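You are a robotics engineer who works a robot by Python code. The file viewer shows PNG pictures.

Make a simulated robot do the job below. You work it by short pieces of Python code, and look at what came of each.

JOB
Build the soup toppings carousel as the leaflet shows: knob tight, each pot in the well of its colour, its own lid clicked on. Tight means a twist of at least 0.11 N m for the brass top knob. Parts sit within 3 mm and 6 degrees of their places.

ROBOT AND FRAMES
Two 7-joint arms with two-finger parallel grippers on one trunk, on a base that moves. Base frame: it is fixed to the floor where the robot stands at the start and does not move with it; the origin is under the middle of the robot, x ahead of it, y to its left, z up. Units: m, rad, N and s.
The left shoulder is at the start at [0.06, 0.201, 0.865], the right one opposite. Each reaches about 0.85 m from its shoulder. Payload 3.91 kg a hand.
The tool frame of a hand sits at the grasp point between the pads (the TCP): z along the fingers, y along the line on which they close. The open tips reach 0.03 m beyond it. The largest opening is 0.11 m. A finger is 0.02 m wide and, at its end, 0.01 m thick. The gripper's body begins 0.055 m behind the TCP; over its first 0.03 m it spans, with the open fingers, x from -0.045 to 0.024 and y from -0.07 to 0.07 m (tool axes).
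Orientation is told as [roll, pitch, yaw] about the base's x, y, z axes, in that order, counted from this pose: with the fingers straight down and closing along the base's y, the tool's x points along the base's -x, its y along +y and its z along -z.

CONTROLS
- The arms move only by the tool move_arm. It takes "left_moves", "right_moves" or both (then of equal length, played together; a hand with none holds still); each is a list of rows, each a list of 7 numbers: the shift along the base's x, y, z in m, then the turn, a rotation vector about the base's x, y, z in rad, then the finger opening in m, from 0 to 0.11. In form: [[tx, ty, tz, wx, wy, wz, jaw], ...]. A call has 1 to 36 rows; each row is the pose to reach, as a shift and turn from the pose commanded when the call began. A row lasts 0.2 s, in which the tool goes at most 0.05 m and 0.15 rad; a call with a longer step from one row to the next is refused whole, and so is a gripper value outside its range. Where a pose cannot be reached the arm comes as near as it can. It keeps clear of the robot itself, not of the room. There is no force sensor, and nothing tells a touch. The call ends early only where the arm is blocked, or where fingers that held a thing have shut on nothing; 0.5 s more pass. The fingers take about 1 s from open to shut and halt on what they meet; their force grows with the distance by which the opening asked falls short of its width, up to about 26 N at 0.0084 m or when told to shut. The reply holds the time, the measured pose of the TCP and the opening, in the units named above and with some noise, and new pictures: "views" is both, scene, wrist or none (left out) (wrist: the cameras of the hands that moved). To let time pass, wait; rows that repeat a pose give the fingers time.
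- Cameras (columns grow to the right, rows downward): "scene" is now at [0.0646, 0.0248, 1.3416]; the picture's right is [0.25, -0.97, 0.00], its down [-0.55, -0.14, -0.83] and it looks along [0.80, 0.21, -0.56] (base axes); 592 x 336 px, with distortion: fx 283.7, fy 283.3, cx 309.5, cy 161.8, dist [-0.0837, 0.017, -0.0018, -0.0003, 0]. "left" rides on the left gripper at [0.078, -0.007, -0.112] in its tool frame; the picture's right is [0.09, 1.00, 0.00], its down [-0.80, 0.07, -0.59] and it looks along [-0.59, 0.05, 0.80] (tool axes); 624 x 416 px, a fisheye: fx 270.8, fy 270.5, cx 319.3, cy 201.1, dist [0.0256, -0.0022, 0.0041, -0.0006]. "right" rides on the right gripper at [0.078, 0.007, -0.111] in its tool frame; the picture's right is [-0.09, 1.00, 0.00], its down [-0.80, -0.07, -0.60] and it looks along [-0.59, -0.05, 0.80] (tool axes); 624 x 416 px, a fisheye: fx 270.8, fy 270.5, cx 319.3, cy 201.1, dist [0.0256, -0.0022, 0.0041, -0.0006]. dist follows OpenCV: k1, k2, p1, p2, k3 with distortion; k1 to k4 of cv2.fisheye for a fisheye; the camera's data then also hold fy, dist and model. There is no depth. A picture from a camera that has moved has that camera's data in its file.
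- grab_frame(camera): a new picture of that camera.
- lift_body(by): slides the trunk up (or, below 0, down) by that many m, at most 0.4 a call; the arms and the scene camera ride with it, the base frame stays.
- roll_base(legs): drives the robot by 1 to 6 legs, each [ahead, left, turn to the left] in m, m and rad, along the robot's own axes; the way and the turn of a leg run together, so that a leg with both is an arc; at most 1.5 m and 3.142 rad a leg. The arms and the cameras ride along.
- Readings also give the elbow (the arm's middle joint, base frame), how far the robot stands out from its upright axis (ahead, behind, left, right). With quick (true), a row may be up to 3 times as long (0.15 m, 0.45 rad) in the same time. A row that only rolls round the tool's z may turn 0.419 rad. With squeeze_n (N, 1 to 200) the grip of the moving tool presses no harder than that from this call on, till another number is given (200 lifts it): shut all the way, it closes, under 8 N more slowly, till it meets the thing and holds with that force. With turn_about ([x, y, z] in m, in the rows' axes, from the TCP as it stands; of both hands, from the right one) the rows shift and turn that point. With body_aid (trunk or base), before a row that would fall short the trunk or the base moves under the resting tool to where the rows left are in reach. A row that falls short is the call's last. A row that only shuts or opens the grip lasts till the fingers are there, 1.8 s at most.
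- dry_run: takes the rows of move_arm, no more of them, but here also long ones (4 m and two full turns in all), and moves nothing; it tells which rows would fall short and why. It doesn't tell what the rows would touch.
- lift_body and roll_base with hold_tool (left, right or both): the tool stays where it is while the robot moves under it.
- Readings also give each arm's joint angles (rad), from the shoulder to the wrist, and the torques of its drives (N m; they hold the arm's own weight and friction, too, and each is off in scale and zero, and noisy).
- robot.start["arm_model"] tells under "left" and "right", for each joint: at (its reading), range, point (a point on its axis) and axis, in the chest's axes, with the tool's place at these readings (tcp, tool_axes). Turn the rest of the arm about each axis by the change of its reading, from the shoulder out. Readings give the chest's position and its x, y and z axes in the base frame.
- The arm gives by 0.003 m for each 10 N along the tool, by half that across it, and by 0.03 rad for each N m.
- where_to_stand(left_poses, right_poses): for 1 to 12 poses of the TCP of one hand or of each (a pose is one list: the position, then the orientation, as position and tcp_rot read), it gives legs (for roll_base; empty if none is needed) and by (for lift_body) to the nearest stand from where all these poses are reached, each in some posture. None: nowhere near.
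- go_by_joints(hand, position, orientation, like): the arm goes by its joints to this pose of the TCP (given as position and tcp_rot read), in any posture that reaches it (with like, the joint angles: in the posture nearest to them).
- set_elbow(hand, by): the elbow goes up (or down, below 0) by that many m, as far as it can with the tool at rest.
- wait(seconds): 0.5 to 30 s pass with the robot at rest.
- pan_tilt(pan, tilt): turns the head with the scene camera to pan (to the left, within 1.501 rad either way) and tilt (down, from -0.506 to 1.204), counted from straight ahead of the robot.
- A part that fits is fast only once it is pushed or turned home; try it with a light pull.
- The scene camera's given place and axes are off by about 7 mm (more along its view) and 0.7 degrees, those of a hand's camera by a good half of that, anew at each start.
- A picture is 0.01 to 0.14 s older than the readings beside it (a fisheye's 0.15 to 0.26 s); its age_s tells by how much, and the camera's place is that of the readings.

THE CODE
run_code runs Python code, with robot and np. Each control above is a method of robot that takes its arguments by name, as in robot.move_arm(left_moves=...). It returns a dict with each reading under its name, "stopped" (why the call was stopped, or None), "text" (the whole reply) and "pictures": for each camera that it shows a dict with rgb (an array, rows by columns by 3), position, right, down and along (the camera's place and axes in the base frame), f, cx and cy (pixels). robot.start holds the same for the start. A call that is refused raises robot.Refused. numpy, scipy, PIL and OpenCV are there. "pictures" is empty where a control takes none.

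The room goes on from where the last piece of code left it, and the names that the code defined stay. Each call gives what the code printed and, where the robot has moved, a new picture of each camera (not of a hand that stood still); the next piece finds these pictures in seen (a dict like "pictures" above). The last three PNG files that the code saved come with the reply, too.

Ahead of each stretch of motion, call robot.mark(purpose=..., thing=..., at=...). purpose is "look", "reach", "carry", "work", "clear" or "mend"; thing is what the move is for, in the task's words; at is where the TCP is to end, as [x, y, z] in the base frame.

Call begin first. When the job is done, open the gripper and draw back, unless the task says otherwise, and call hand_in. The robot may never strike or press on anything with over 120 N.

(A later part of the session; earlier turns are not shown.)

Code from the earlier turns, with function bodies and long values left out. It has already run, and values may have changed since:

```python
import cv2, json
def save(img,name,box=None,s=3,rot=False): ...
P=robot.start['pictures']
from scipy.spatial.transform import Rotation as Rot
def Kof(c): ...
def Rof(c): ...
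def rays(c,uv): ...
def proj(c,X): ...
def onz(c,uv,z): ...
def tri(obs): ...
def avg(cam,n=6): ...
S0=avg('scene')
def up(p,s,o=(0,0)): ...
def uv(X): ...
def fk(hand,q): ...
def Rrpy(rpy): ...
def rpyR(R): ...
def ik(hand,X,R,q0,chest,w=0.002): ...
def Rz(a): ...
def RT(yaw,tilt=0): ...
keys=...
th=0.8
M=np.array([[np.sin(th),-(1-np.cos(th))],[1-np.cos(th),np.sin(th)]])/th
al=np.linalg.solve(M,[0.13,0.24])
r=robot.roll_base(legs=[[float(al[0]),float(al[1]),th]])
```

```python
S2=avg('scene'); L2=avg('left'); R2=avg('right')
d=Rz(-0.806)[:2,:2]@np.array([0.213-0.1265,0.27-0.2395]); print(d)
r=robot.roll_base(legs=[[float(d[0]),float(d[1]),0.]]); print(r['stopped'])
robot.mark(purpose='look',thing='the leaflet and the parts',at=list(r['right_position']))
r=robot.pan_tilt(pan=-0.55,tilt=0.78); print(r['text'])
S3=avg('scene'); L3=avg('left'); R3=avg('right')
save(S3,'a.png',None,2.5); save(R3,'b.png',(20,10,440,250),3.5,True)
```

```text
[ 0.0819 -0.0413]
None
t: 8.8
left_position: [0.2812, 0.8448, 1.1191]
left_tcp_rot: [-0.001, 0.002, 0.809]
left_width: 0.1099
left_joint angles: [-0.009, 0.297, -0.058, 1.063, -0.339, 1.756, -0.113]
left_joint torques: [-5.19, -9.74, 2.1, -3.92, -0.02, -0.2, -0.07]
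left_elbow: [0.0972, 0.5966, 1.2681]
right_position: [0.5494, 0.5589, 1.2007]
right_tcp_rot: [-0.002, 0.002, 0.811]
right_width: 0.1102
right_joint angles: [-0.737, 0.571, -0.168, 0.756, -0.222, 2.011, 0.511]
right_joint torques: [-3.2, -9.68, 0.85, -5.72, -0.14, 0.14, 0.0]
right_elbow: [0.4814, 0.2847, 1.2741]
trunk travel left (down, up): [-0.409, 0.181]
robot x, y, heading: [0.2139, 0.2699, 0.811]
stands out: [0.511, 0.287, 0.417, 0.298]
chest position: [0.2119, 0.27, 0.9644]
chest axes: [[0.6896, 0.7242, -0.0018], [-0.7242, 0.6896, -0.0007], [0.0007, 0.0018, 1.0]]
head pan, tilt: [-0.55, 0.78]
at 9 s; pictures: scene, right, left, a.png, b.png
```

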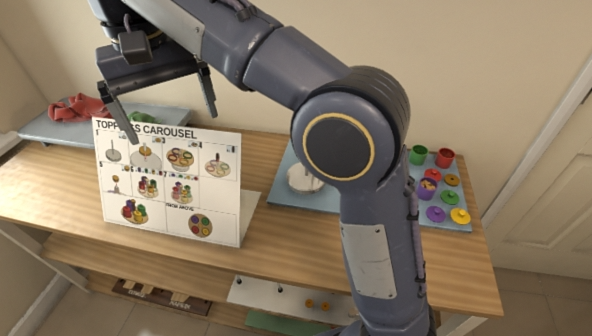

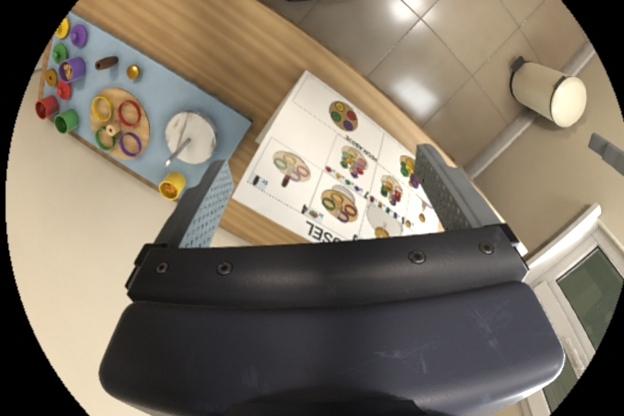

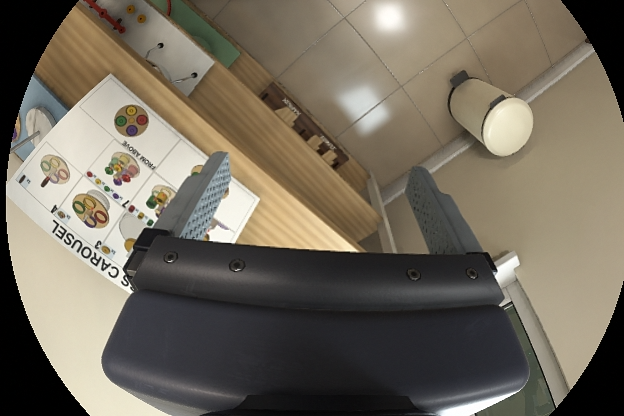

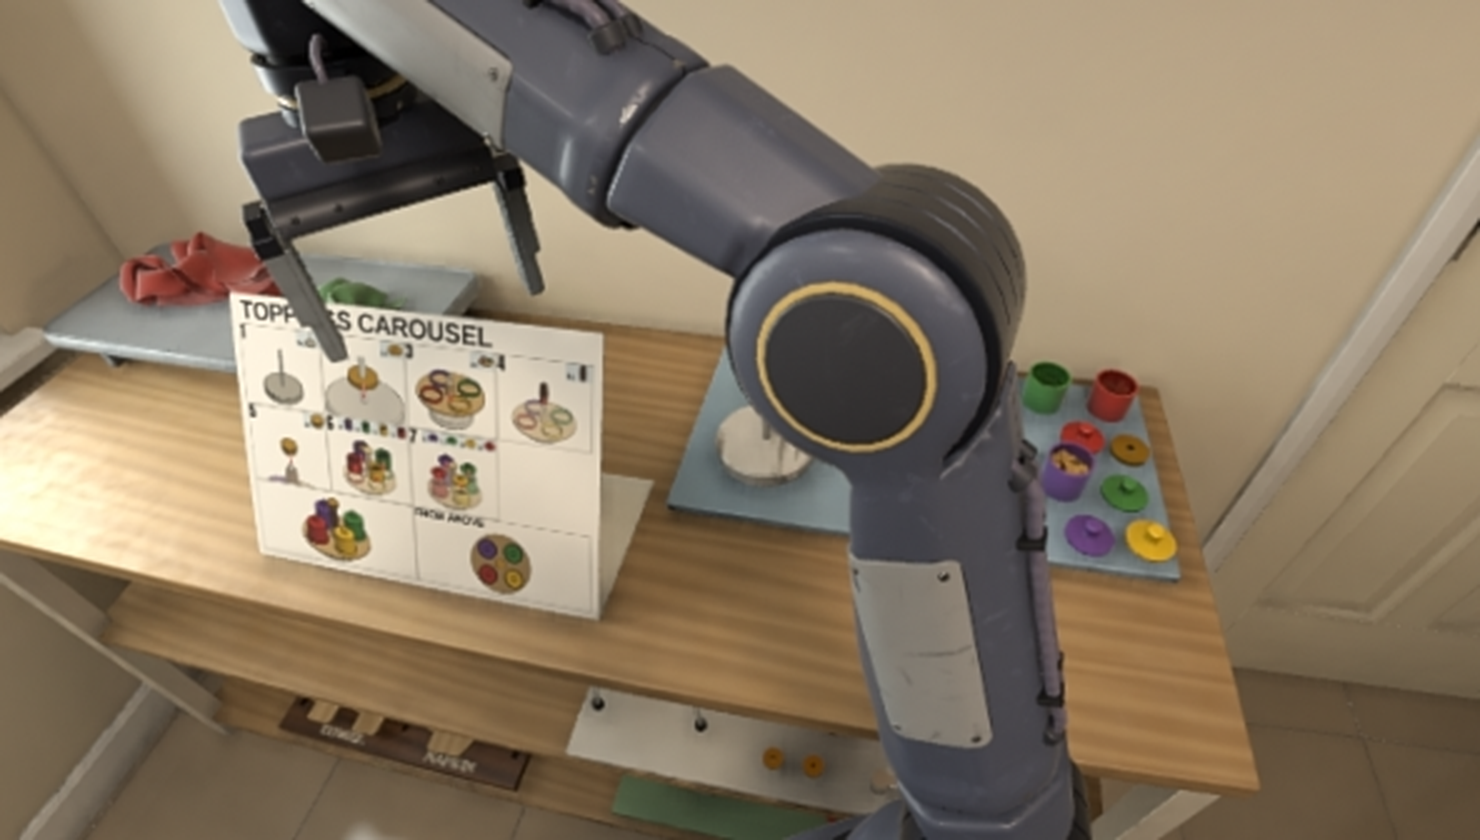

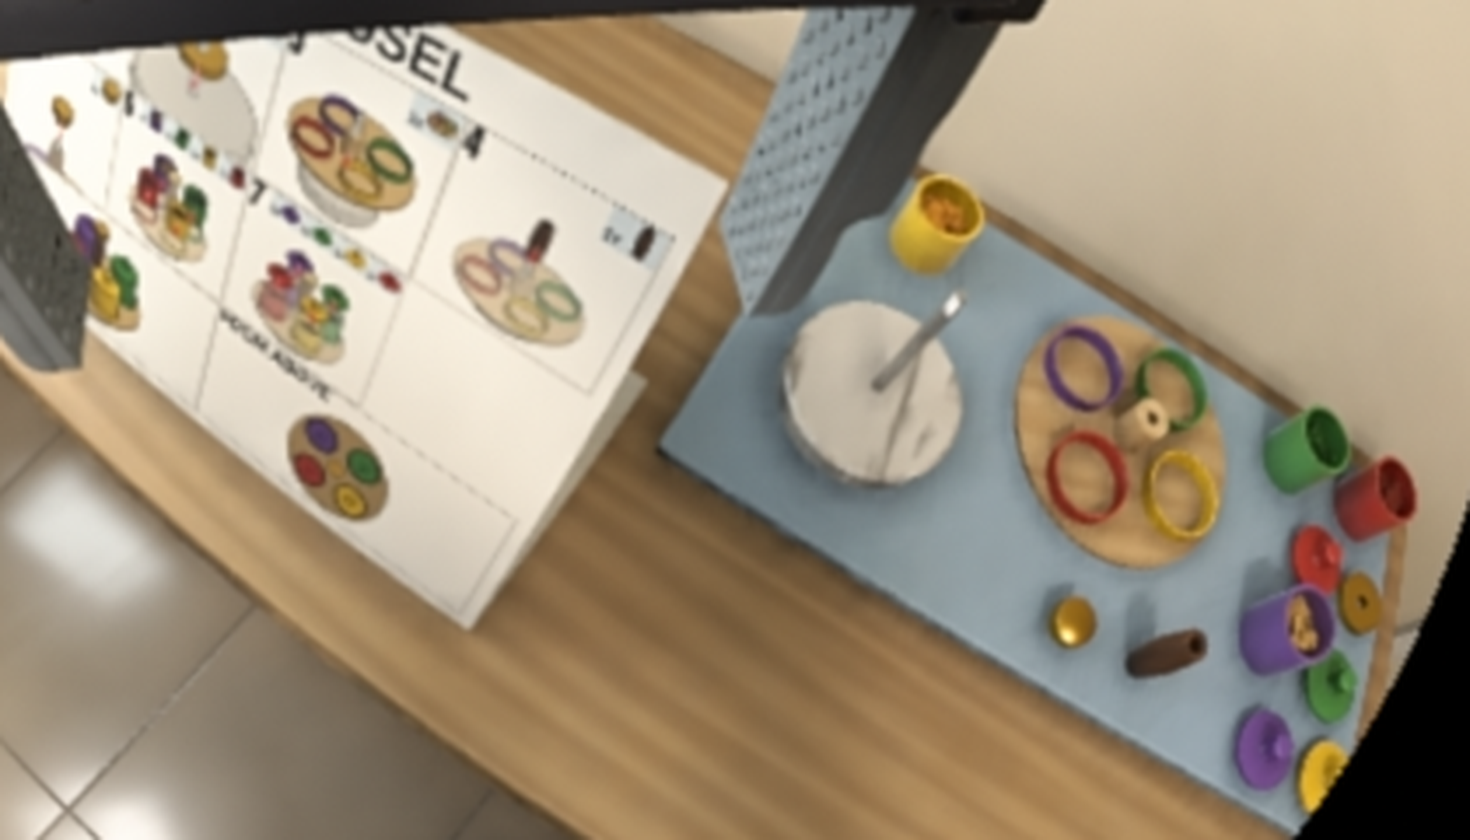

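```python
def r3(p): return (440-(p[0]+.5)/3.5-.5,250-(p[1]+.5)/3.5-.5)
def s0(p): return up(p,6,(200,110))
T={}
for n,ob in dict(leafTR=[(S3,up((603,334),2.5)),(R3,r3((726,184)))],leafFR=[(S3,up((599,619),2.5)),(R3,r3((470,629)))],
  post=[(S0,s0((306,105))),(R3,r3((958,295)))],postfoot=[(S0,s0((327,275))),(R3,r3((879,385))),(S3,up((767,436),2.5))],
  hub=[(S0,s0((663,211))),(R3,r3((1151,419)))],sleeve=[(S0,s0((734,318))),(R3,r3((1196,644)))],knob=[(S0,s0((615,380))),(R3,r3((1074,622)))],
  washer=[(S3,up((1130,448),2.5)),(R3,r3((1362,602)))],yel=[(S0,s0((383,129))),(R3,r3((949,204)))],
  green=[(S0,s0((921,163))),(R3,r3((1326,437))),(S3,up((1049,377),2.5))],
  matFL=[(S3,up((669,506),2.5)),(R3,r3((662,445)))]).items():
    T[n]=tri(ob); print(n,T[n])
save(R2,'a.png',(30,30,250,230),5,True)
save(S3,'b.png',(85,110,255,255),7)
```

```text
leafTR (array([0.732 , 0.5559, 1.0107]), [0.0014, 0.0014])
leafFR (array([0.5757, 0.5398, 0.7558]), [0.0018, 0.0018])
post (array([0.8463, 0.432 , 0.9001]), [0.0021, 0.0021])
postfoot (array([0.8437, 0.4306, 0.7876]), [0.0027, 0.0026, 0.0003])
hub (array([0.9362, 0.2465, 0.8066]), [0.0026, 0.0026])
sleeve (array([0.7957, 0.1719, 0.8322]), [0.0019, 0.0019])
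knob (array([0.7871, 0.2358, 0.7852]), [0.0016, 0.0016])
washer (array([ 0.936 , -0.0048,  0.7908]), [0.0009, 0.0009])
yel (array([0.989 , 0.4512, 0.8097]), [0.0037, 0.0037])
green (array([1.0075, 0.0994, 0.8224]), [0.0022, 0.0049, 0.003])
matFL (array([0.7408, 0.5229, 0.7478]), [0.001, 0.001])
at 9 s; pictures: a.png, b.png
```

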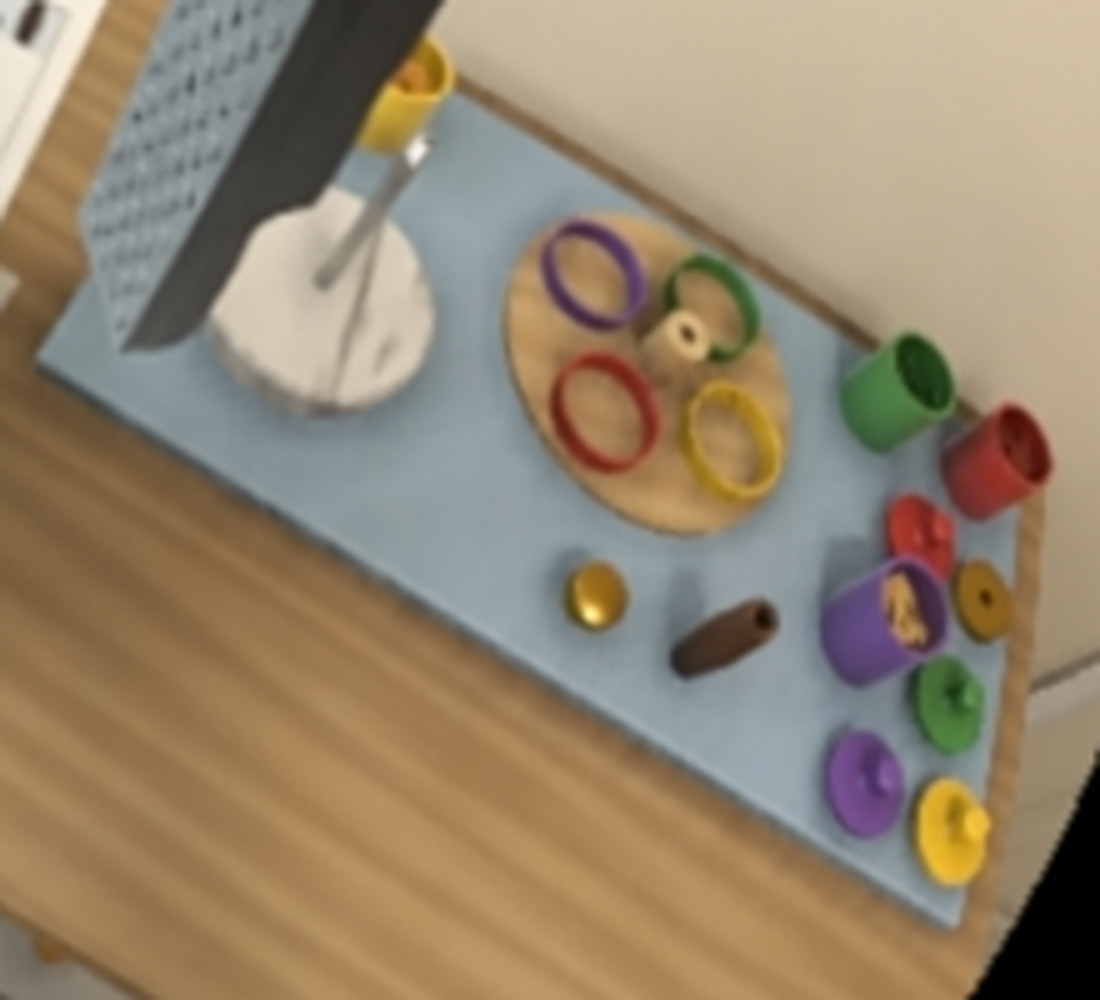

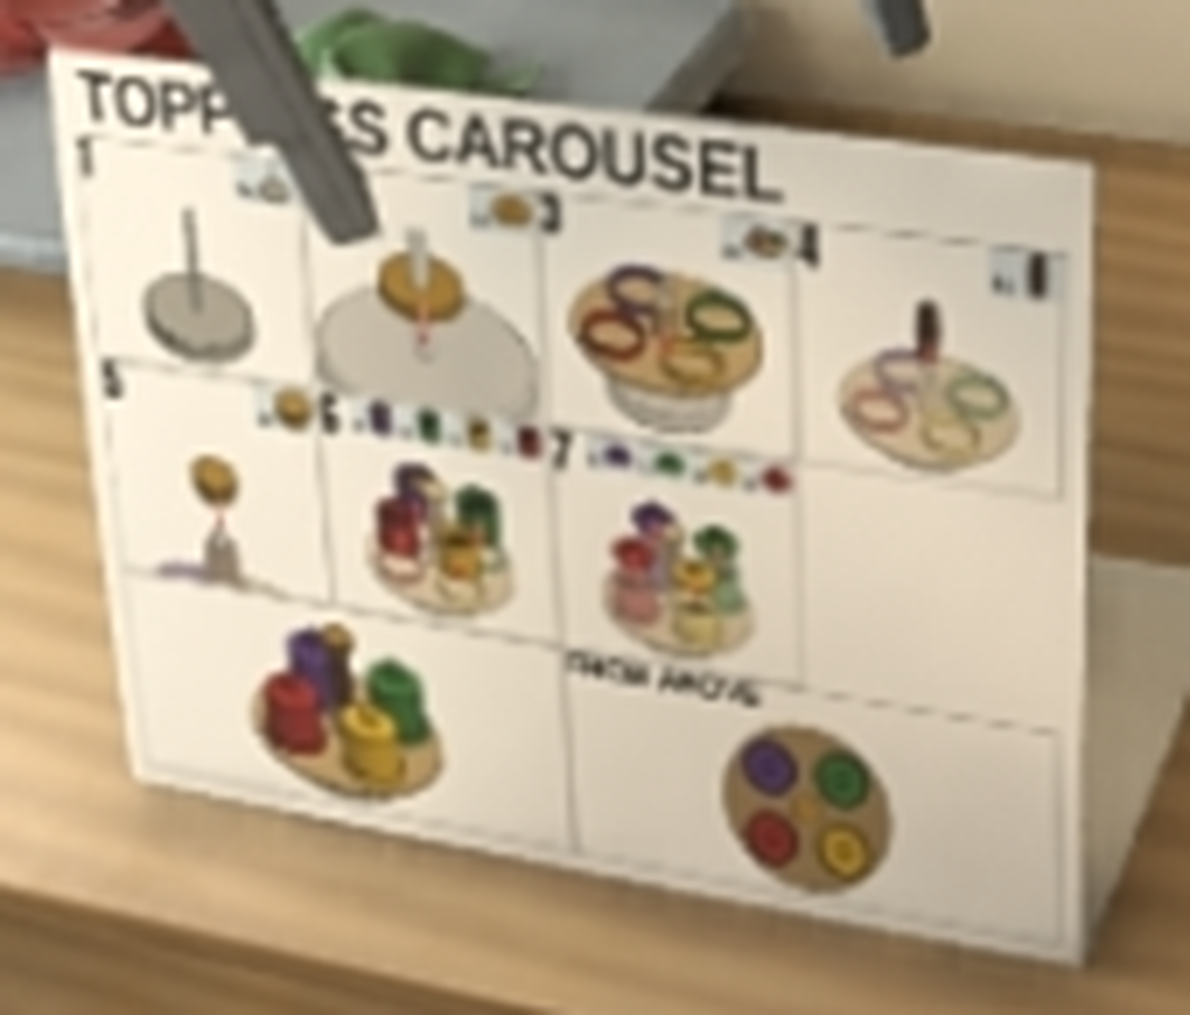

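```python
from scipy.interpolate import PchipInterpolator
fr=[robot.grab_frame(camera='right')['pictures']['right'] for _ in range(5)]
print(np.array([np.r_[f['position'],f['along']] for f in fr]))
print(np.std([f['rgb'].astype(float) for f in fr],0).mean())
LAST=r
CMD=dict(p=np.array([0.5494,0.5589,1.2007]),R=Rrpy([-0.002,0.002,0.811]),w=0.11)
def plan(wps,v=0.04,om=0.12,nmin=2,ease=True):
    # wps: list of (position, R or None, jaw or None); one flowing path through them
    Q=[np.r_[0,0,0,0,0,0,CMD['w']]]; 
    for p,R,w in wps:
        rv=Q[-1][3:6] if R is None else Rot.from_matrix(R@CMD['R'].T).as_rotvec()
        Q.append(np.r_[np.asarray(p,float)-CMD['p'],rv,Q[-1][6] if w is None else w])
    Q=np.array(Q); d=np.diff(Q,axis=0)
    vs=np.broadcast_to(v,(len(d),))
    c=np.maximum.reduce([np.linalg.norm(d[:,:3],axis=1)/vs,np.linalg.norm(d[:,3:6],axis=1)/om,np.full(len(d),0.2)])
    s=np.r_[0,np.cumsum(c)]; f=PchipInterpolator(s,Q)
    n=max(nmin,int(np.ceil(s[-1]+(2 if ease and s[-1]>2 else 0))))
    while True:
        wgt=np.ones(n)
        if ease and n>=5: wgt[[0,-1]]=0.33; wgt[[1,-2]]=0.7
        rows=f(np.cumsum(wgt)/wgt.sum()*s[-1]); rows[-1]=Q[-1]
        dd=np.diff(np.vstack([Q[0],rows]),axis=0)
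        if np.linalg.norm(dd[:,:3],axis=1).max()<0.049 and np.linalg.norm(dd[:,3:6],axis=1).max()<0.147: break
        n+=1
    rows[:,6]=np.clip(rows[:,6],0,0.11)
    return rows
LOG=[]
def show(r):
    print('stop',r['stopped'],'| t',r['t'],'| cmd',CMD['p'],rpyR(CMD['R']).round(3),'\n   pos',r['right_position'],r['right_tcp_rot'],'w',r['right_width'],'\n   q',r['right_joint angles'],'tq',r['right_joint torques'],'elbow',r['right_elbow'])
def run(rows,quiet=False,**kw):
    global LAST
    r=robot.move_arm(right_moves=[[float(x) for x in row] for row in rows],**kw); LAST=r
    e=np.array(rows[-1])
    if r['stopped']:
        print(r['text']); CMD.update(p=np.array(r['right_position']),R=Rrpy(r['right_tcp_rot']),w=e[6])
        raise RuntimeError('stopped: '+str(r['stopped']))
    CMD.update(p=CMD['p']+e[:3],R=Rot.from_rotvec(e[3:6]).as_matrix()@CMD['R'],w=e[6])
    LOG.append((dict(CMD),{k:v for k,v in r.items() if k!='pictures'}))
    if not quiet: show(r)
    return r
def go(wps,v=0.04,om=0.12,nmin=2,**kw): return run(plan(wps,v,om,nmin),**kw)
def dry(wps,**k):
    rows=plan(wps,**k); print(len(rows),'rows:',robot.dry_run(right_moves=rows.tolist())['text'])
def grip(w,**kw): return run([[0,0,0,0,0,0,w]],**kw)
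dry([([0.66,0.43,1.12],RT(0.65),None),([0.79,0.37,0.98],RT(0.5),None)])
dry([([0.79,0.37,0.98],RT(0.5),None),([0.95,-0.01,0.80],RT(-0.2),None)])
```

```text
[[ 0.4916  0.5068  1.3112  0.4459  0.3909 -0.8052]
 [ 0.4916  0.5068  1.3112  0.4459  0.3909 -0.8052]
 [ 0.4916  0.5068  1.3112  0.4459  0.3909 -0.8052]
 [ 0.4916  0.5068  1.3112  0.4459  0.3909 -0.8052]
 [ 0.4916  0.5068  1.3112  0.4459  0.3909 -0.8052]]
4.349254026611348
12 rows: every row is in reach
23 rows: every row is in reach
at 9 s; pictures: scene
```

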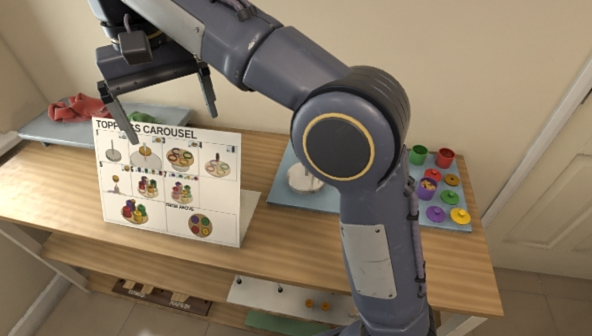

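```python
robot.mark(purpose='reach',thing='brass washer',at=[0.95,-0.01,0.795])
VIEWS={'R2':R2,'R3':R3}
def snap(n,k=10):
    c=avg('right',k); c['cmd']=dict(CMD); c['rd']={k:v for k,v in LAST.items() if k!='pictures'}; VIEWS[n]=c; return c
go([([0.66,0.43,1.12],RT(0.65),None),([0.80,0.37,0.98],RT(0.5),None)])
A=snap('A'); save(A,'a.png',(40,0,584,260),3,True)
```

```text
stop None | t 11.6 | cmd [0.8  0.37 0.98] [0.  0.  0.5] 
   pos [0.7989, 0.3678, 0.978] [-0.001, 0.001, 0.495] w 0.1102 
   q [-0.14, 0.374, -0.429, 1.408, -0.192, 1.306, 0.098] tq [-3.16, -8.98, 1.22, -6.37, -0.15, 0.17, -0.01] elbow [0.5501, 0.2006, 1.2665]
at 12 s; pictures: scene, right, a.png
```

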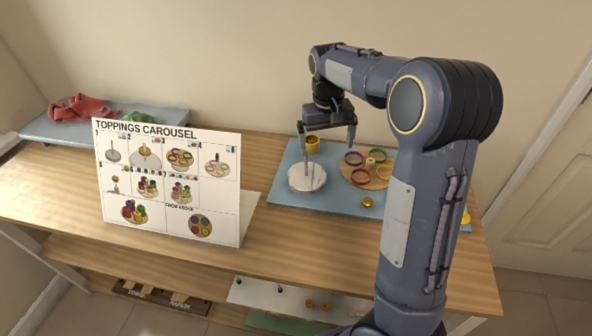

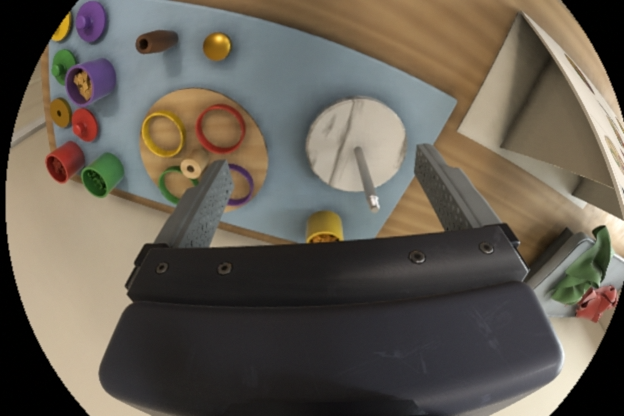

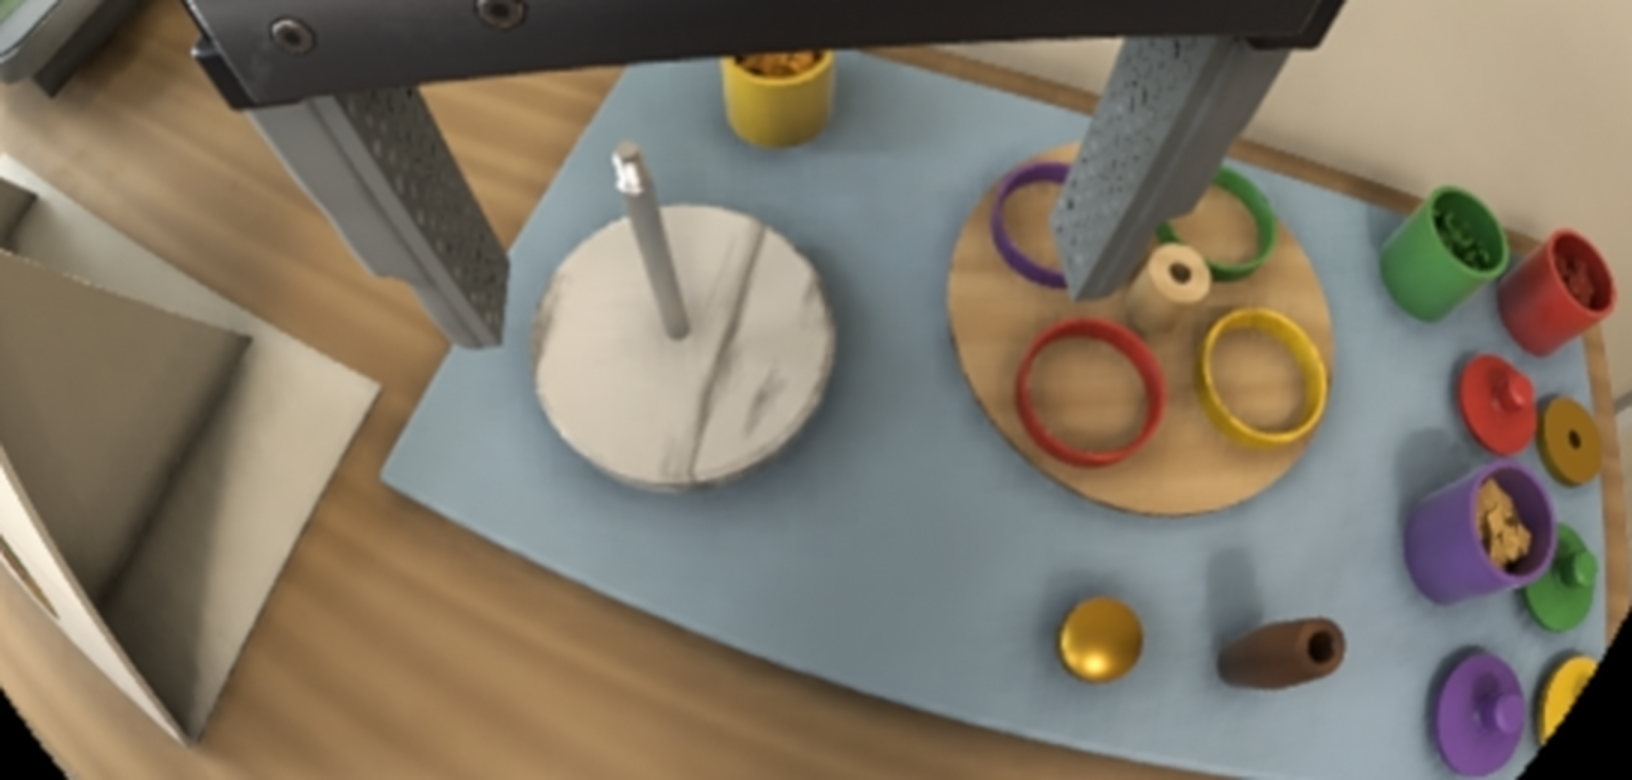

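```python
def mount(c,rd):
    Rt=Rrpy(rd['right_tcp_rot']); return Rt.T@(c['position']-np.array(rd['right_position'])), Rot.from_matrix(Rt.T@Rof(c)).as_rotvec()
print(mount(P['right'],robot.start)); print(mount(R3,r)); print(mount(A,A['rd']))
SA=avg('scene')
go([([0.90,0.18,0.935],RT(0.15),0.095)])
B=snap('B'); print(mount(B,B['rd'])); save(B,'a.png',(40,0,584,260),3,True)
```

```text
(array([ 0.0778,  0.0073, -0.1104]), array([-0.4821, -0.5258,  1.594 ]))
(array([ 0.0778,  0.0058, -0.1104]), array([-0.4822, -0.526 ,  1.5985]))
(array([ 0.0763,  0.0072, -0.1116]), array([-0.4821, -0.5251,  1.5946]))
stop None | t 14.0 | cmd [0.9   0.18  0.935] [0.   0.   0.15] 
   pos [0.9023, 0.1801, 0.933] [-0.002, -0.002, 0.152] w 0.0962 
   q [0.319, 0.45, -0.548, 1.232, -0.017, 1.26, -0.131] tq [-3.1, -12.86, 0.12, -5.84, -0.17, 0.11, 0.01] elbow [0.6006, 0.1712, 1.2358]
(array([ 0.0792,  0.0061, -0.1114]), array([-0.4807, -0.5266,  1.5982]))
at 14 s; pictures: scene, right, a.png
```

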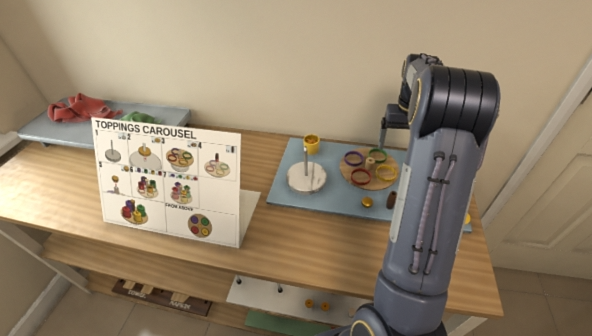

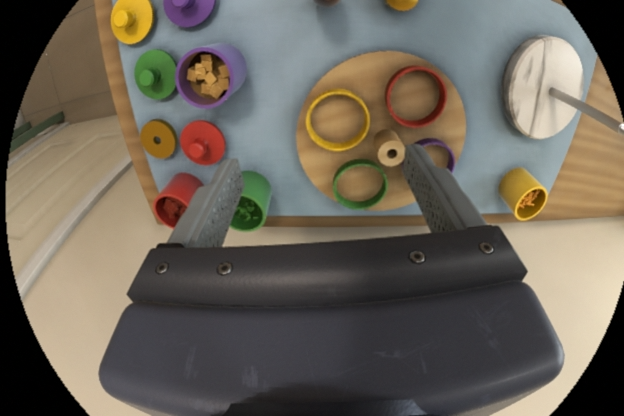

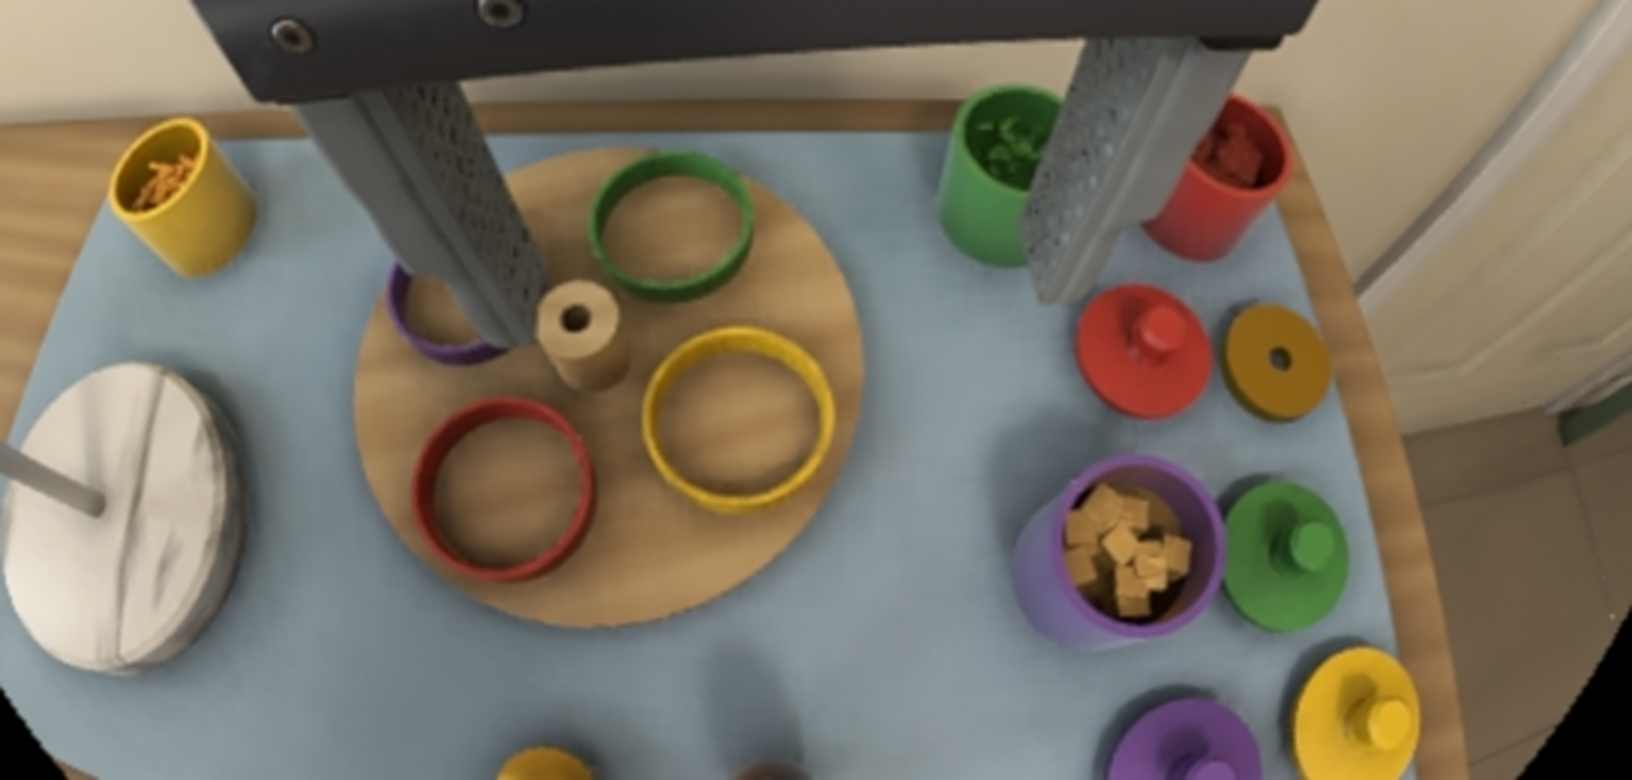

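```python
c=robot.grab_frame(camera='right')['pictures']['right']
for x in (B,seen['right'],c): print(x['position'],x['right'],x['along'])
MT=np.array([0.0778,0.0066,-0.1110]); MR=Rot.from_rotvec([-0.4818,-0.5259,1.5963]).as_matrix()
def tcpcam(c):
    Rt=Rof(c)@MR.T; return c['position']-Rt@MT,Rt
for n in ('A','B'):
    p,R=tcpcam(VIEWS[n]); print(n,p,rpyR(R))
def w3(p): return (584-(p[0]+.5)/3-.5,260-(p[1]+.5)/3-.5)
for n,ob in dict(postfoot=[(A,w3((677,328))),(B,w3((93,503)))],hub=[(A,w3((1180,273))),(B,w3((576,318)))],washer=[(A,w3((1575,439))),(B,w3((1281,358)))],
   lidR=[(A,w3((1521,385))),(B,w3((1165,322)))],lidG=[(A,w3((1583,571))),(B,w3((1313,545)))],purple=[(A,w3((1513,526))),(B,w3((1142,547)))],
   wellR=[(A,w3((1093,391))),(B,w3((503,490)))],wellY=[(A,w3((1264,376))),(B,w3((739,417)))]).items(): print(n,tri(ob))
```

```text
[0.8228 0.1743 1.0442] [-0.0625  0.998  -0.0023] [ 0.5948  0.0353 -0.8031]
[0.8228 0.1743 1.0442] [-0.0625  0.998  -0.0023] [ 0.5948  0.0353 -0.8031]
[0.8228 0.1743 1.0442] [-0.0625  0.998  -0.0023] [ 0.5948  0.0353 -0.8031]
A [0.7999 0.3691 0.9786] [-0.0009  0.0012  0.4969]
B [0.9009 0.1792 0.9333] [-0.0025 -0.0015  0.15  ]
postfoot (array([0.8366, 0.4341, 0.8   ]), [0.0007, 0.0007])
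hub (array([0.9322, 0.2503, 0.8139]), [0.0005, 0.0005])
washer (array([ 0.9362, -0.0028,  0.7911]), [0.0004, 0.0004])
lidR (array([0.9447, 0.0522, 0.8055]), [0.0003, 0.0003])
lidG (array([0.8627, 0.0046, 0.8004]), [0.0008, 0.0008])
purple (array([0.8627, 0.0788, 0.8245]), [0.0007, 0.0007])
wellR (array([0.8782, 0.2707, 0.7918]), [0.0007, 0.0007])
wellY (array([0.9105, 0.1965, 0.7937]), [0.0004, 0.0004])
at 14 s; pictures: none, as the robot has not moved
```

```python
from PIL import ImageDraw
def virt(c,X,half,n=300,upv=(0,0,1)):
    # virtual pinhole view from camera c centred on X, covering +-half metres at X
    X=np.asarray(X,float); d=X-c['position']; D=np.linalg.norm(d); z=d/D
    x=np.cross(z,upv); x/=np.linalg.norm(x); y=np.cross(z,x)
    g=(np.arange(n)-(n-1)/2)/(n/2)*half; gx,gy=np.meshgrid(g,g)
    Pts=X+gx[...,None]*x+gy[...,None]*y
    m=proj(c,Pts.reshape(-1,3)).reshape(n,n,2).astype(np.float32)
    return np.clip(cv2.remap(np.asarray(c['rgb'],np.float32),m[...,0],m[...,1],cv2.INTER_CUBIC),0,255),m
def ortho(c,z,x0,x1,y0,y1,res=0.0005):
    xs=np.arange(x1,x0,-res); ys=np.arange(y1,y0,-res); Y,X=np.meshgrid(ys,xs)
    m=proj(c,np.stack([X,Y,np.full_like(X,z)],-1).reshape(-1,3)).reshape(*X.shape,2).astype(np.float32)
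    return np.clip(cv2.remap(np.asarray(c['rgb'],np.float32),m[...,0],m[...,1],cv2.INTER_CUBIC),0,255)
SB=avg('scene',10)
save(SB,'a.png',(255,120,405,230),9)
save(B,'b.png',(100,0,320,240),6,True)
save(A,'c.png',(280,80,480,250),7,True)
print(tri([(A,w3((382,477))),(R3,r3((662,445))),(S3,up((669,506),2.5))]))
print(tri([(A,w3((380,386))),(R3,r3((648,381))),(S3,up((655,481),2.5))]))
print(tri([(A,w3((677,328))),(R3,r3((879,385))),(S3,up((767,436),2.5))]))
```

```text
(array([0.7286, 0.5209, 0.7714]), [0.0051, 0.0025, 0.0067])
(array([0.7629, 0.5525, 0.7645]), [0.0043, 0.0017, 0.0058])
(array([0.8368, 0.4311, 0.7993]), [0.0034, 0.0013, 0.0037])
at 14 s; pictures: a.png, b.png, c.png
```

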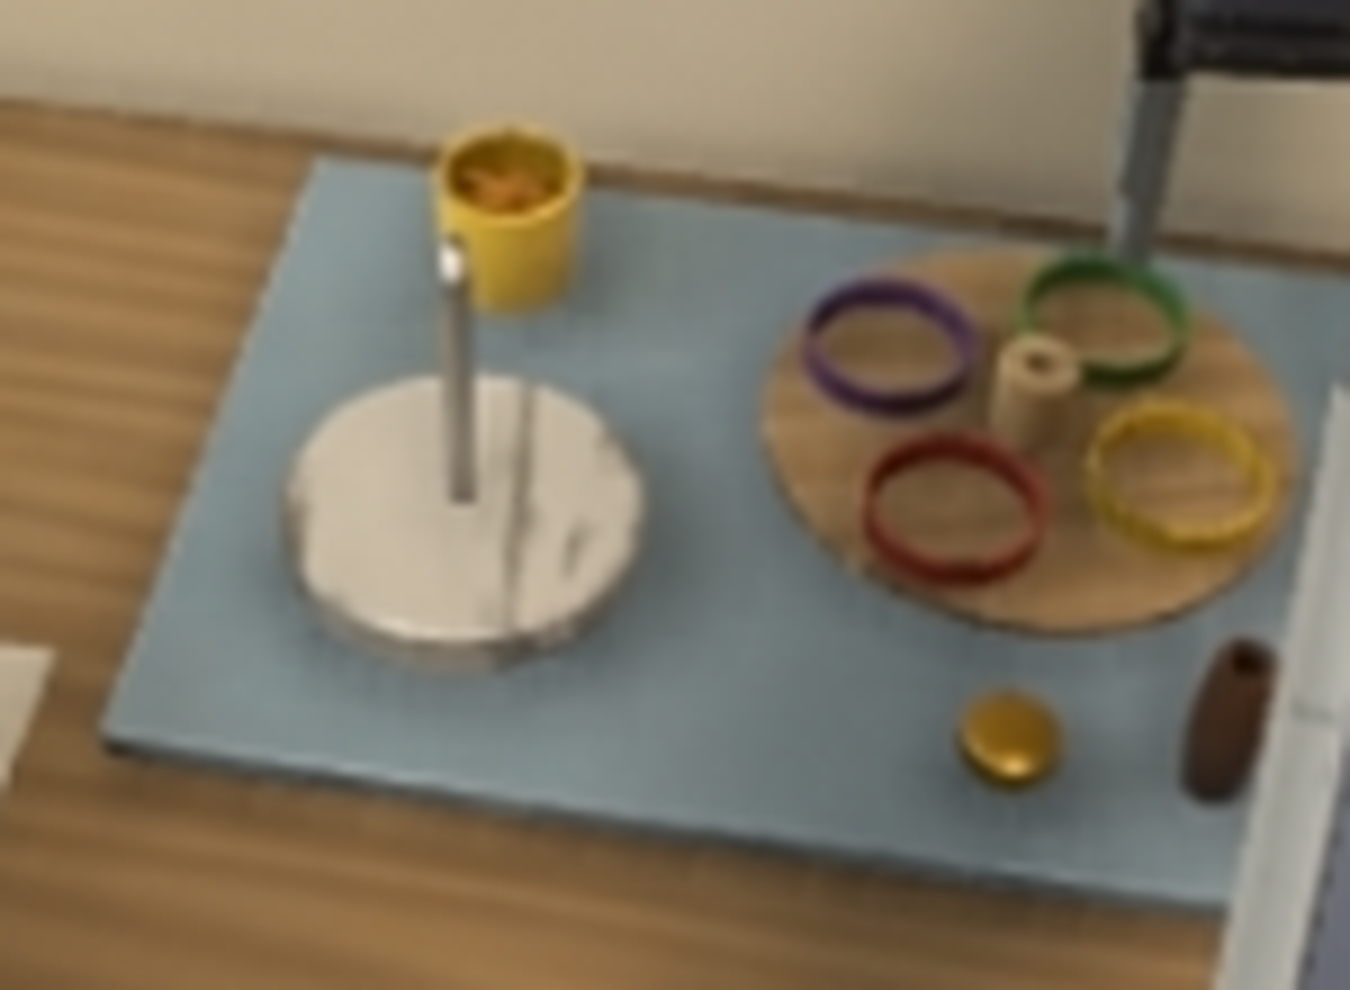

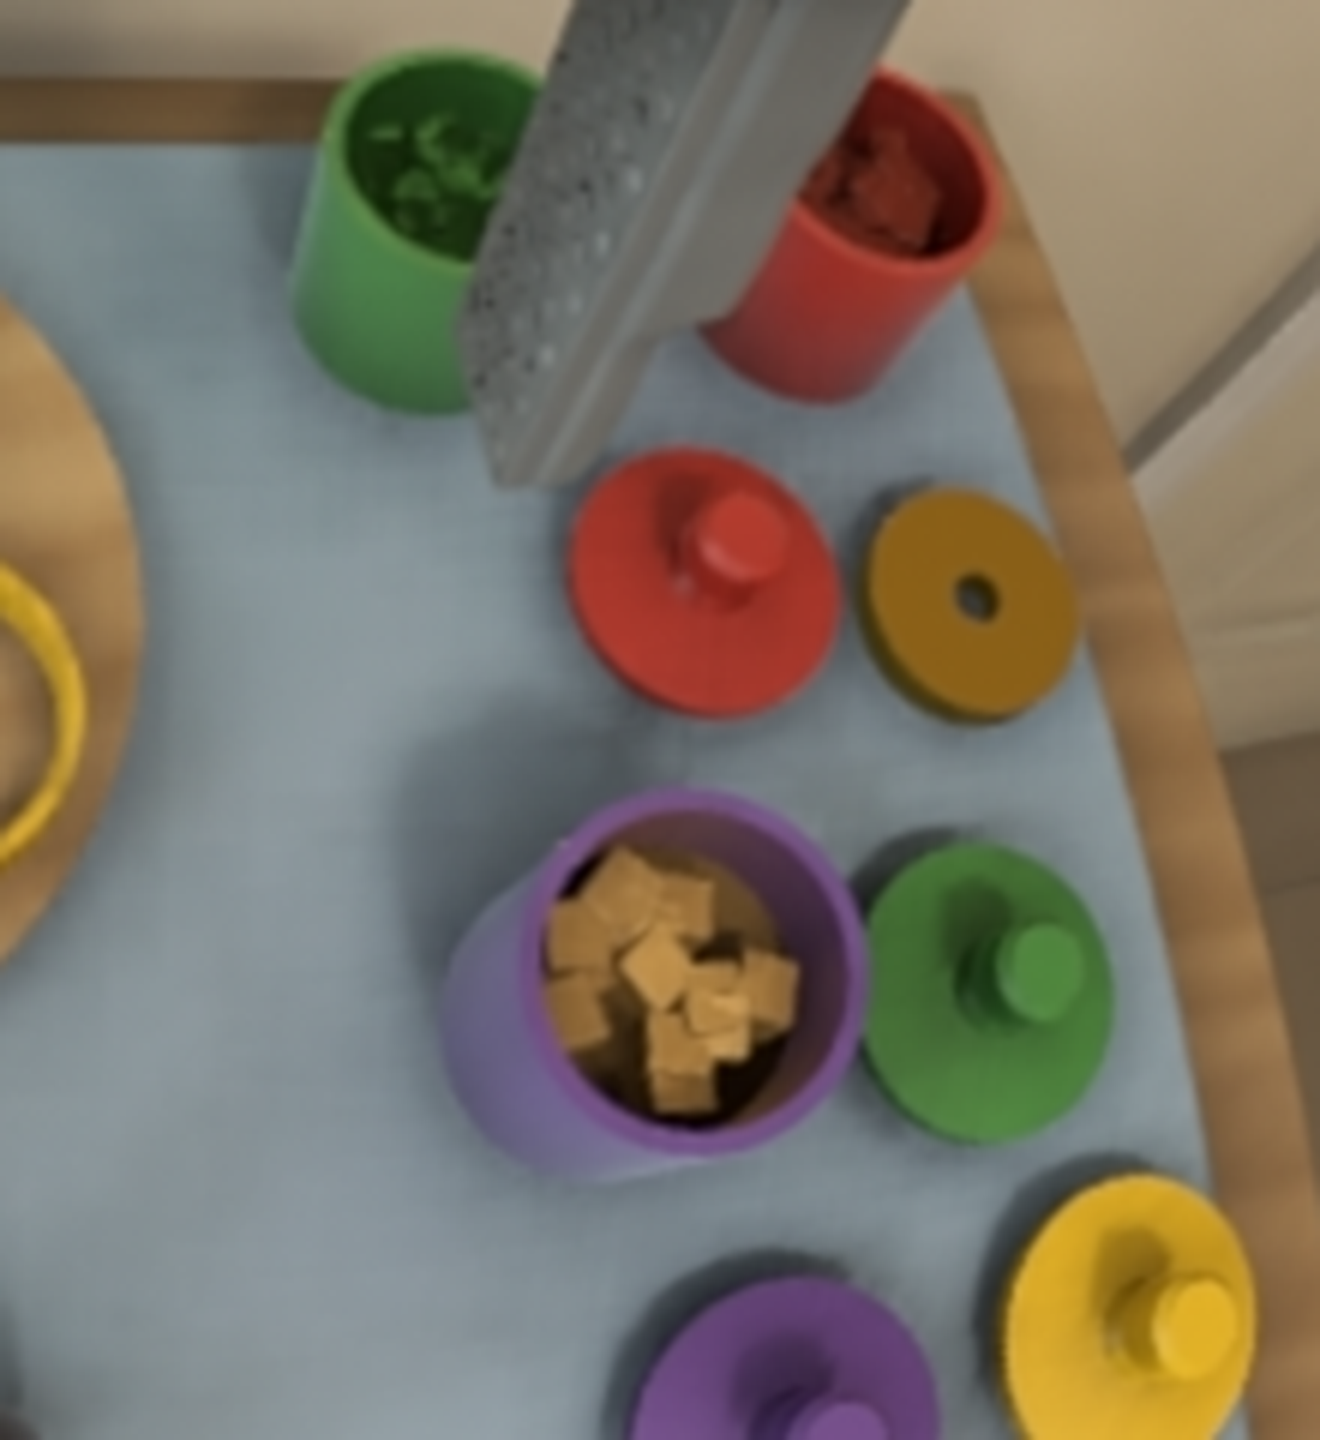

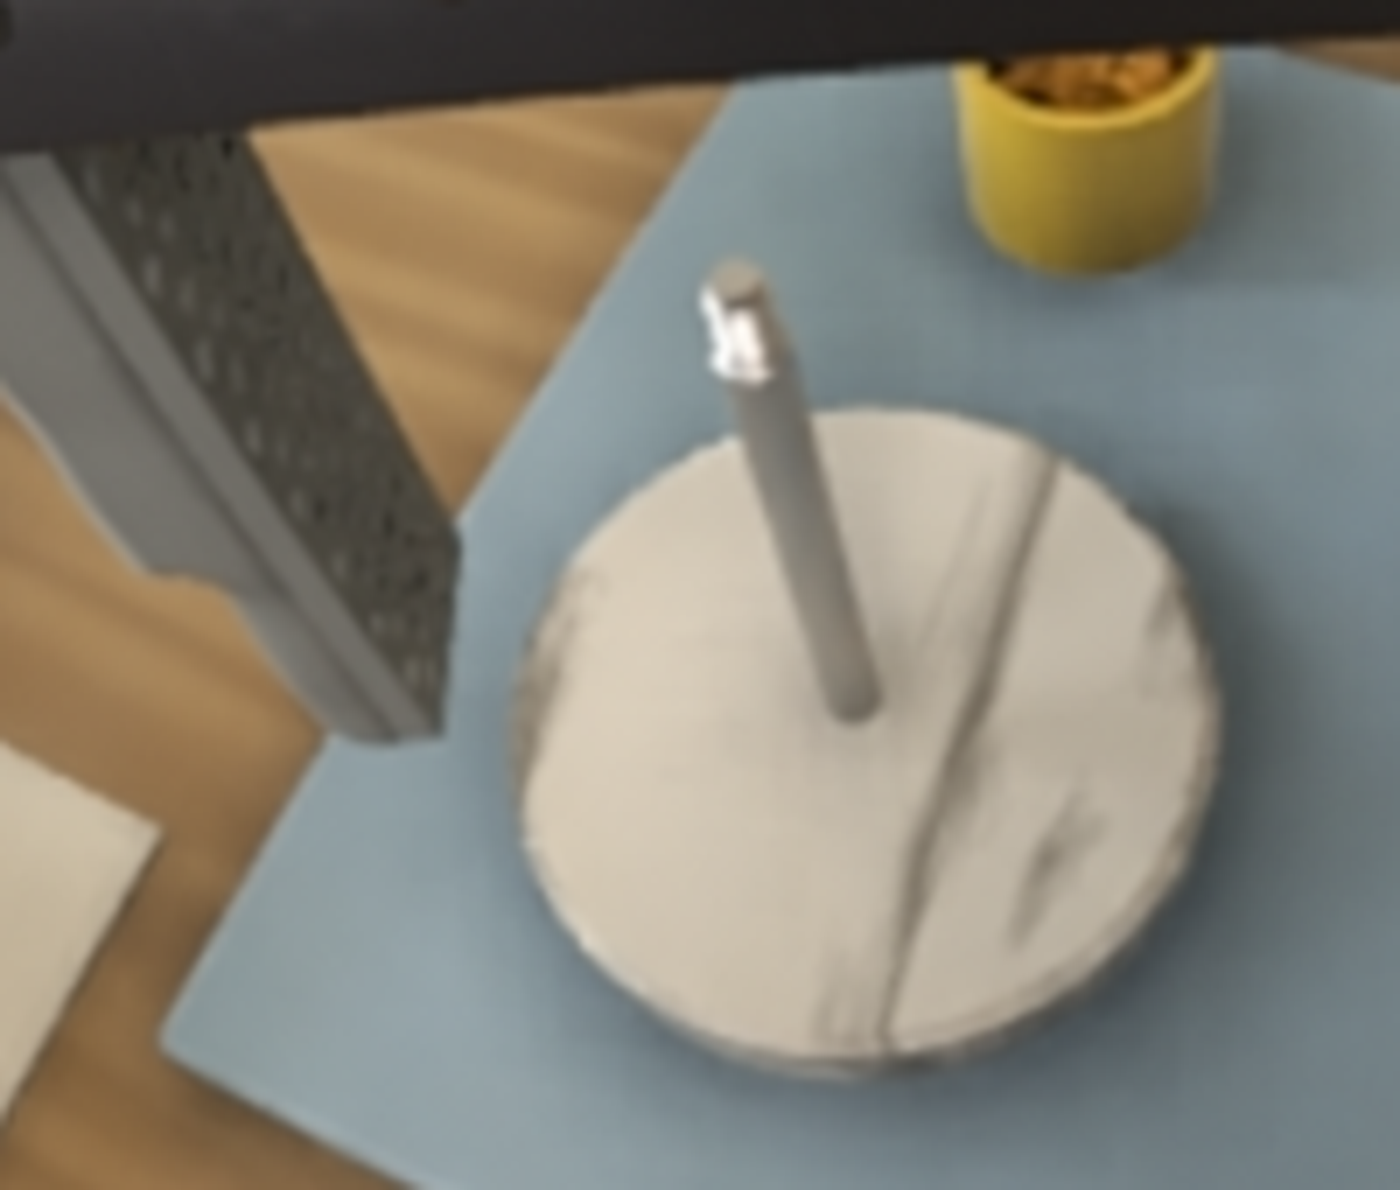

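```python
def tcp_for(X,R,g): return np.asarray(X,float)-R@np.asarray(g,float)
RW=RT(-2.356,-0.49)
pC=tcp_for([0.94,-0.006,0.832],RW,[-0.008,0,0.03]); print(pC)
dry([([0.905,0.085,0.915],RT(-1.1,-0.22),0.08),(pC,RW,0.062)])
dry([(pC,RW,0.062),(pC-[0,0,0.06],RW,0.062)])
go([([0.905,0.085,0.915],RT(-1.1,-0.22),0.08)],om=0.14)
C1=snap('C1')
go([(pC,RW,0.062)],om=0.14)
C2=snap('C2')
save(C1,'a.png',(40,0,584,260),3,True); save(C2,'b.png',(40,0,584,260),3,True)
```

```text
[ 0.935  -0.011   0.8622]
24 rows: every row is in reach
36 rows: every row is in reach
stop None | t 17.0 | cmd [0.905 0.085 0.915] [ 0.    0.22 -1.1 ] 
   pos [0.9074, 0.0841, 0.9151] [-0.002, 0.221, -1.102] w 0.0801 
   q [0.578, 0.578, -0.73, 1.051, 0.391, 1.475, 0.702] tq [-2.75, -14.78, -1.22, -5.47, -0.07, 0.27, -0.05] elbow [0.6428, 0.1523, 1.1983]
stop None | t 20.2 | cmd [ 0.935  -0.011   0.8622] [ 0.     0.49  -2.356] 
   pos [0.9346, -0.0121, 0.8628] [-0.001, 0.487, -2.356] w 0.061 
   q [0.846, 0.607, -0.75, 1.197, 0.927, 1.159, 1.405] tq [-1.28, -15.43, -1.69, -5.74, 0.29, 0.31, 0.02] elbow [0.655, 0.106, 1.173]
at 20 s; pictures: scene, right, a.png, b.png
```

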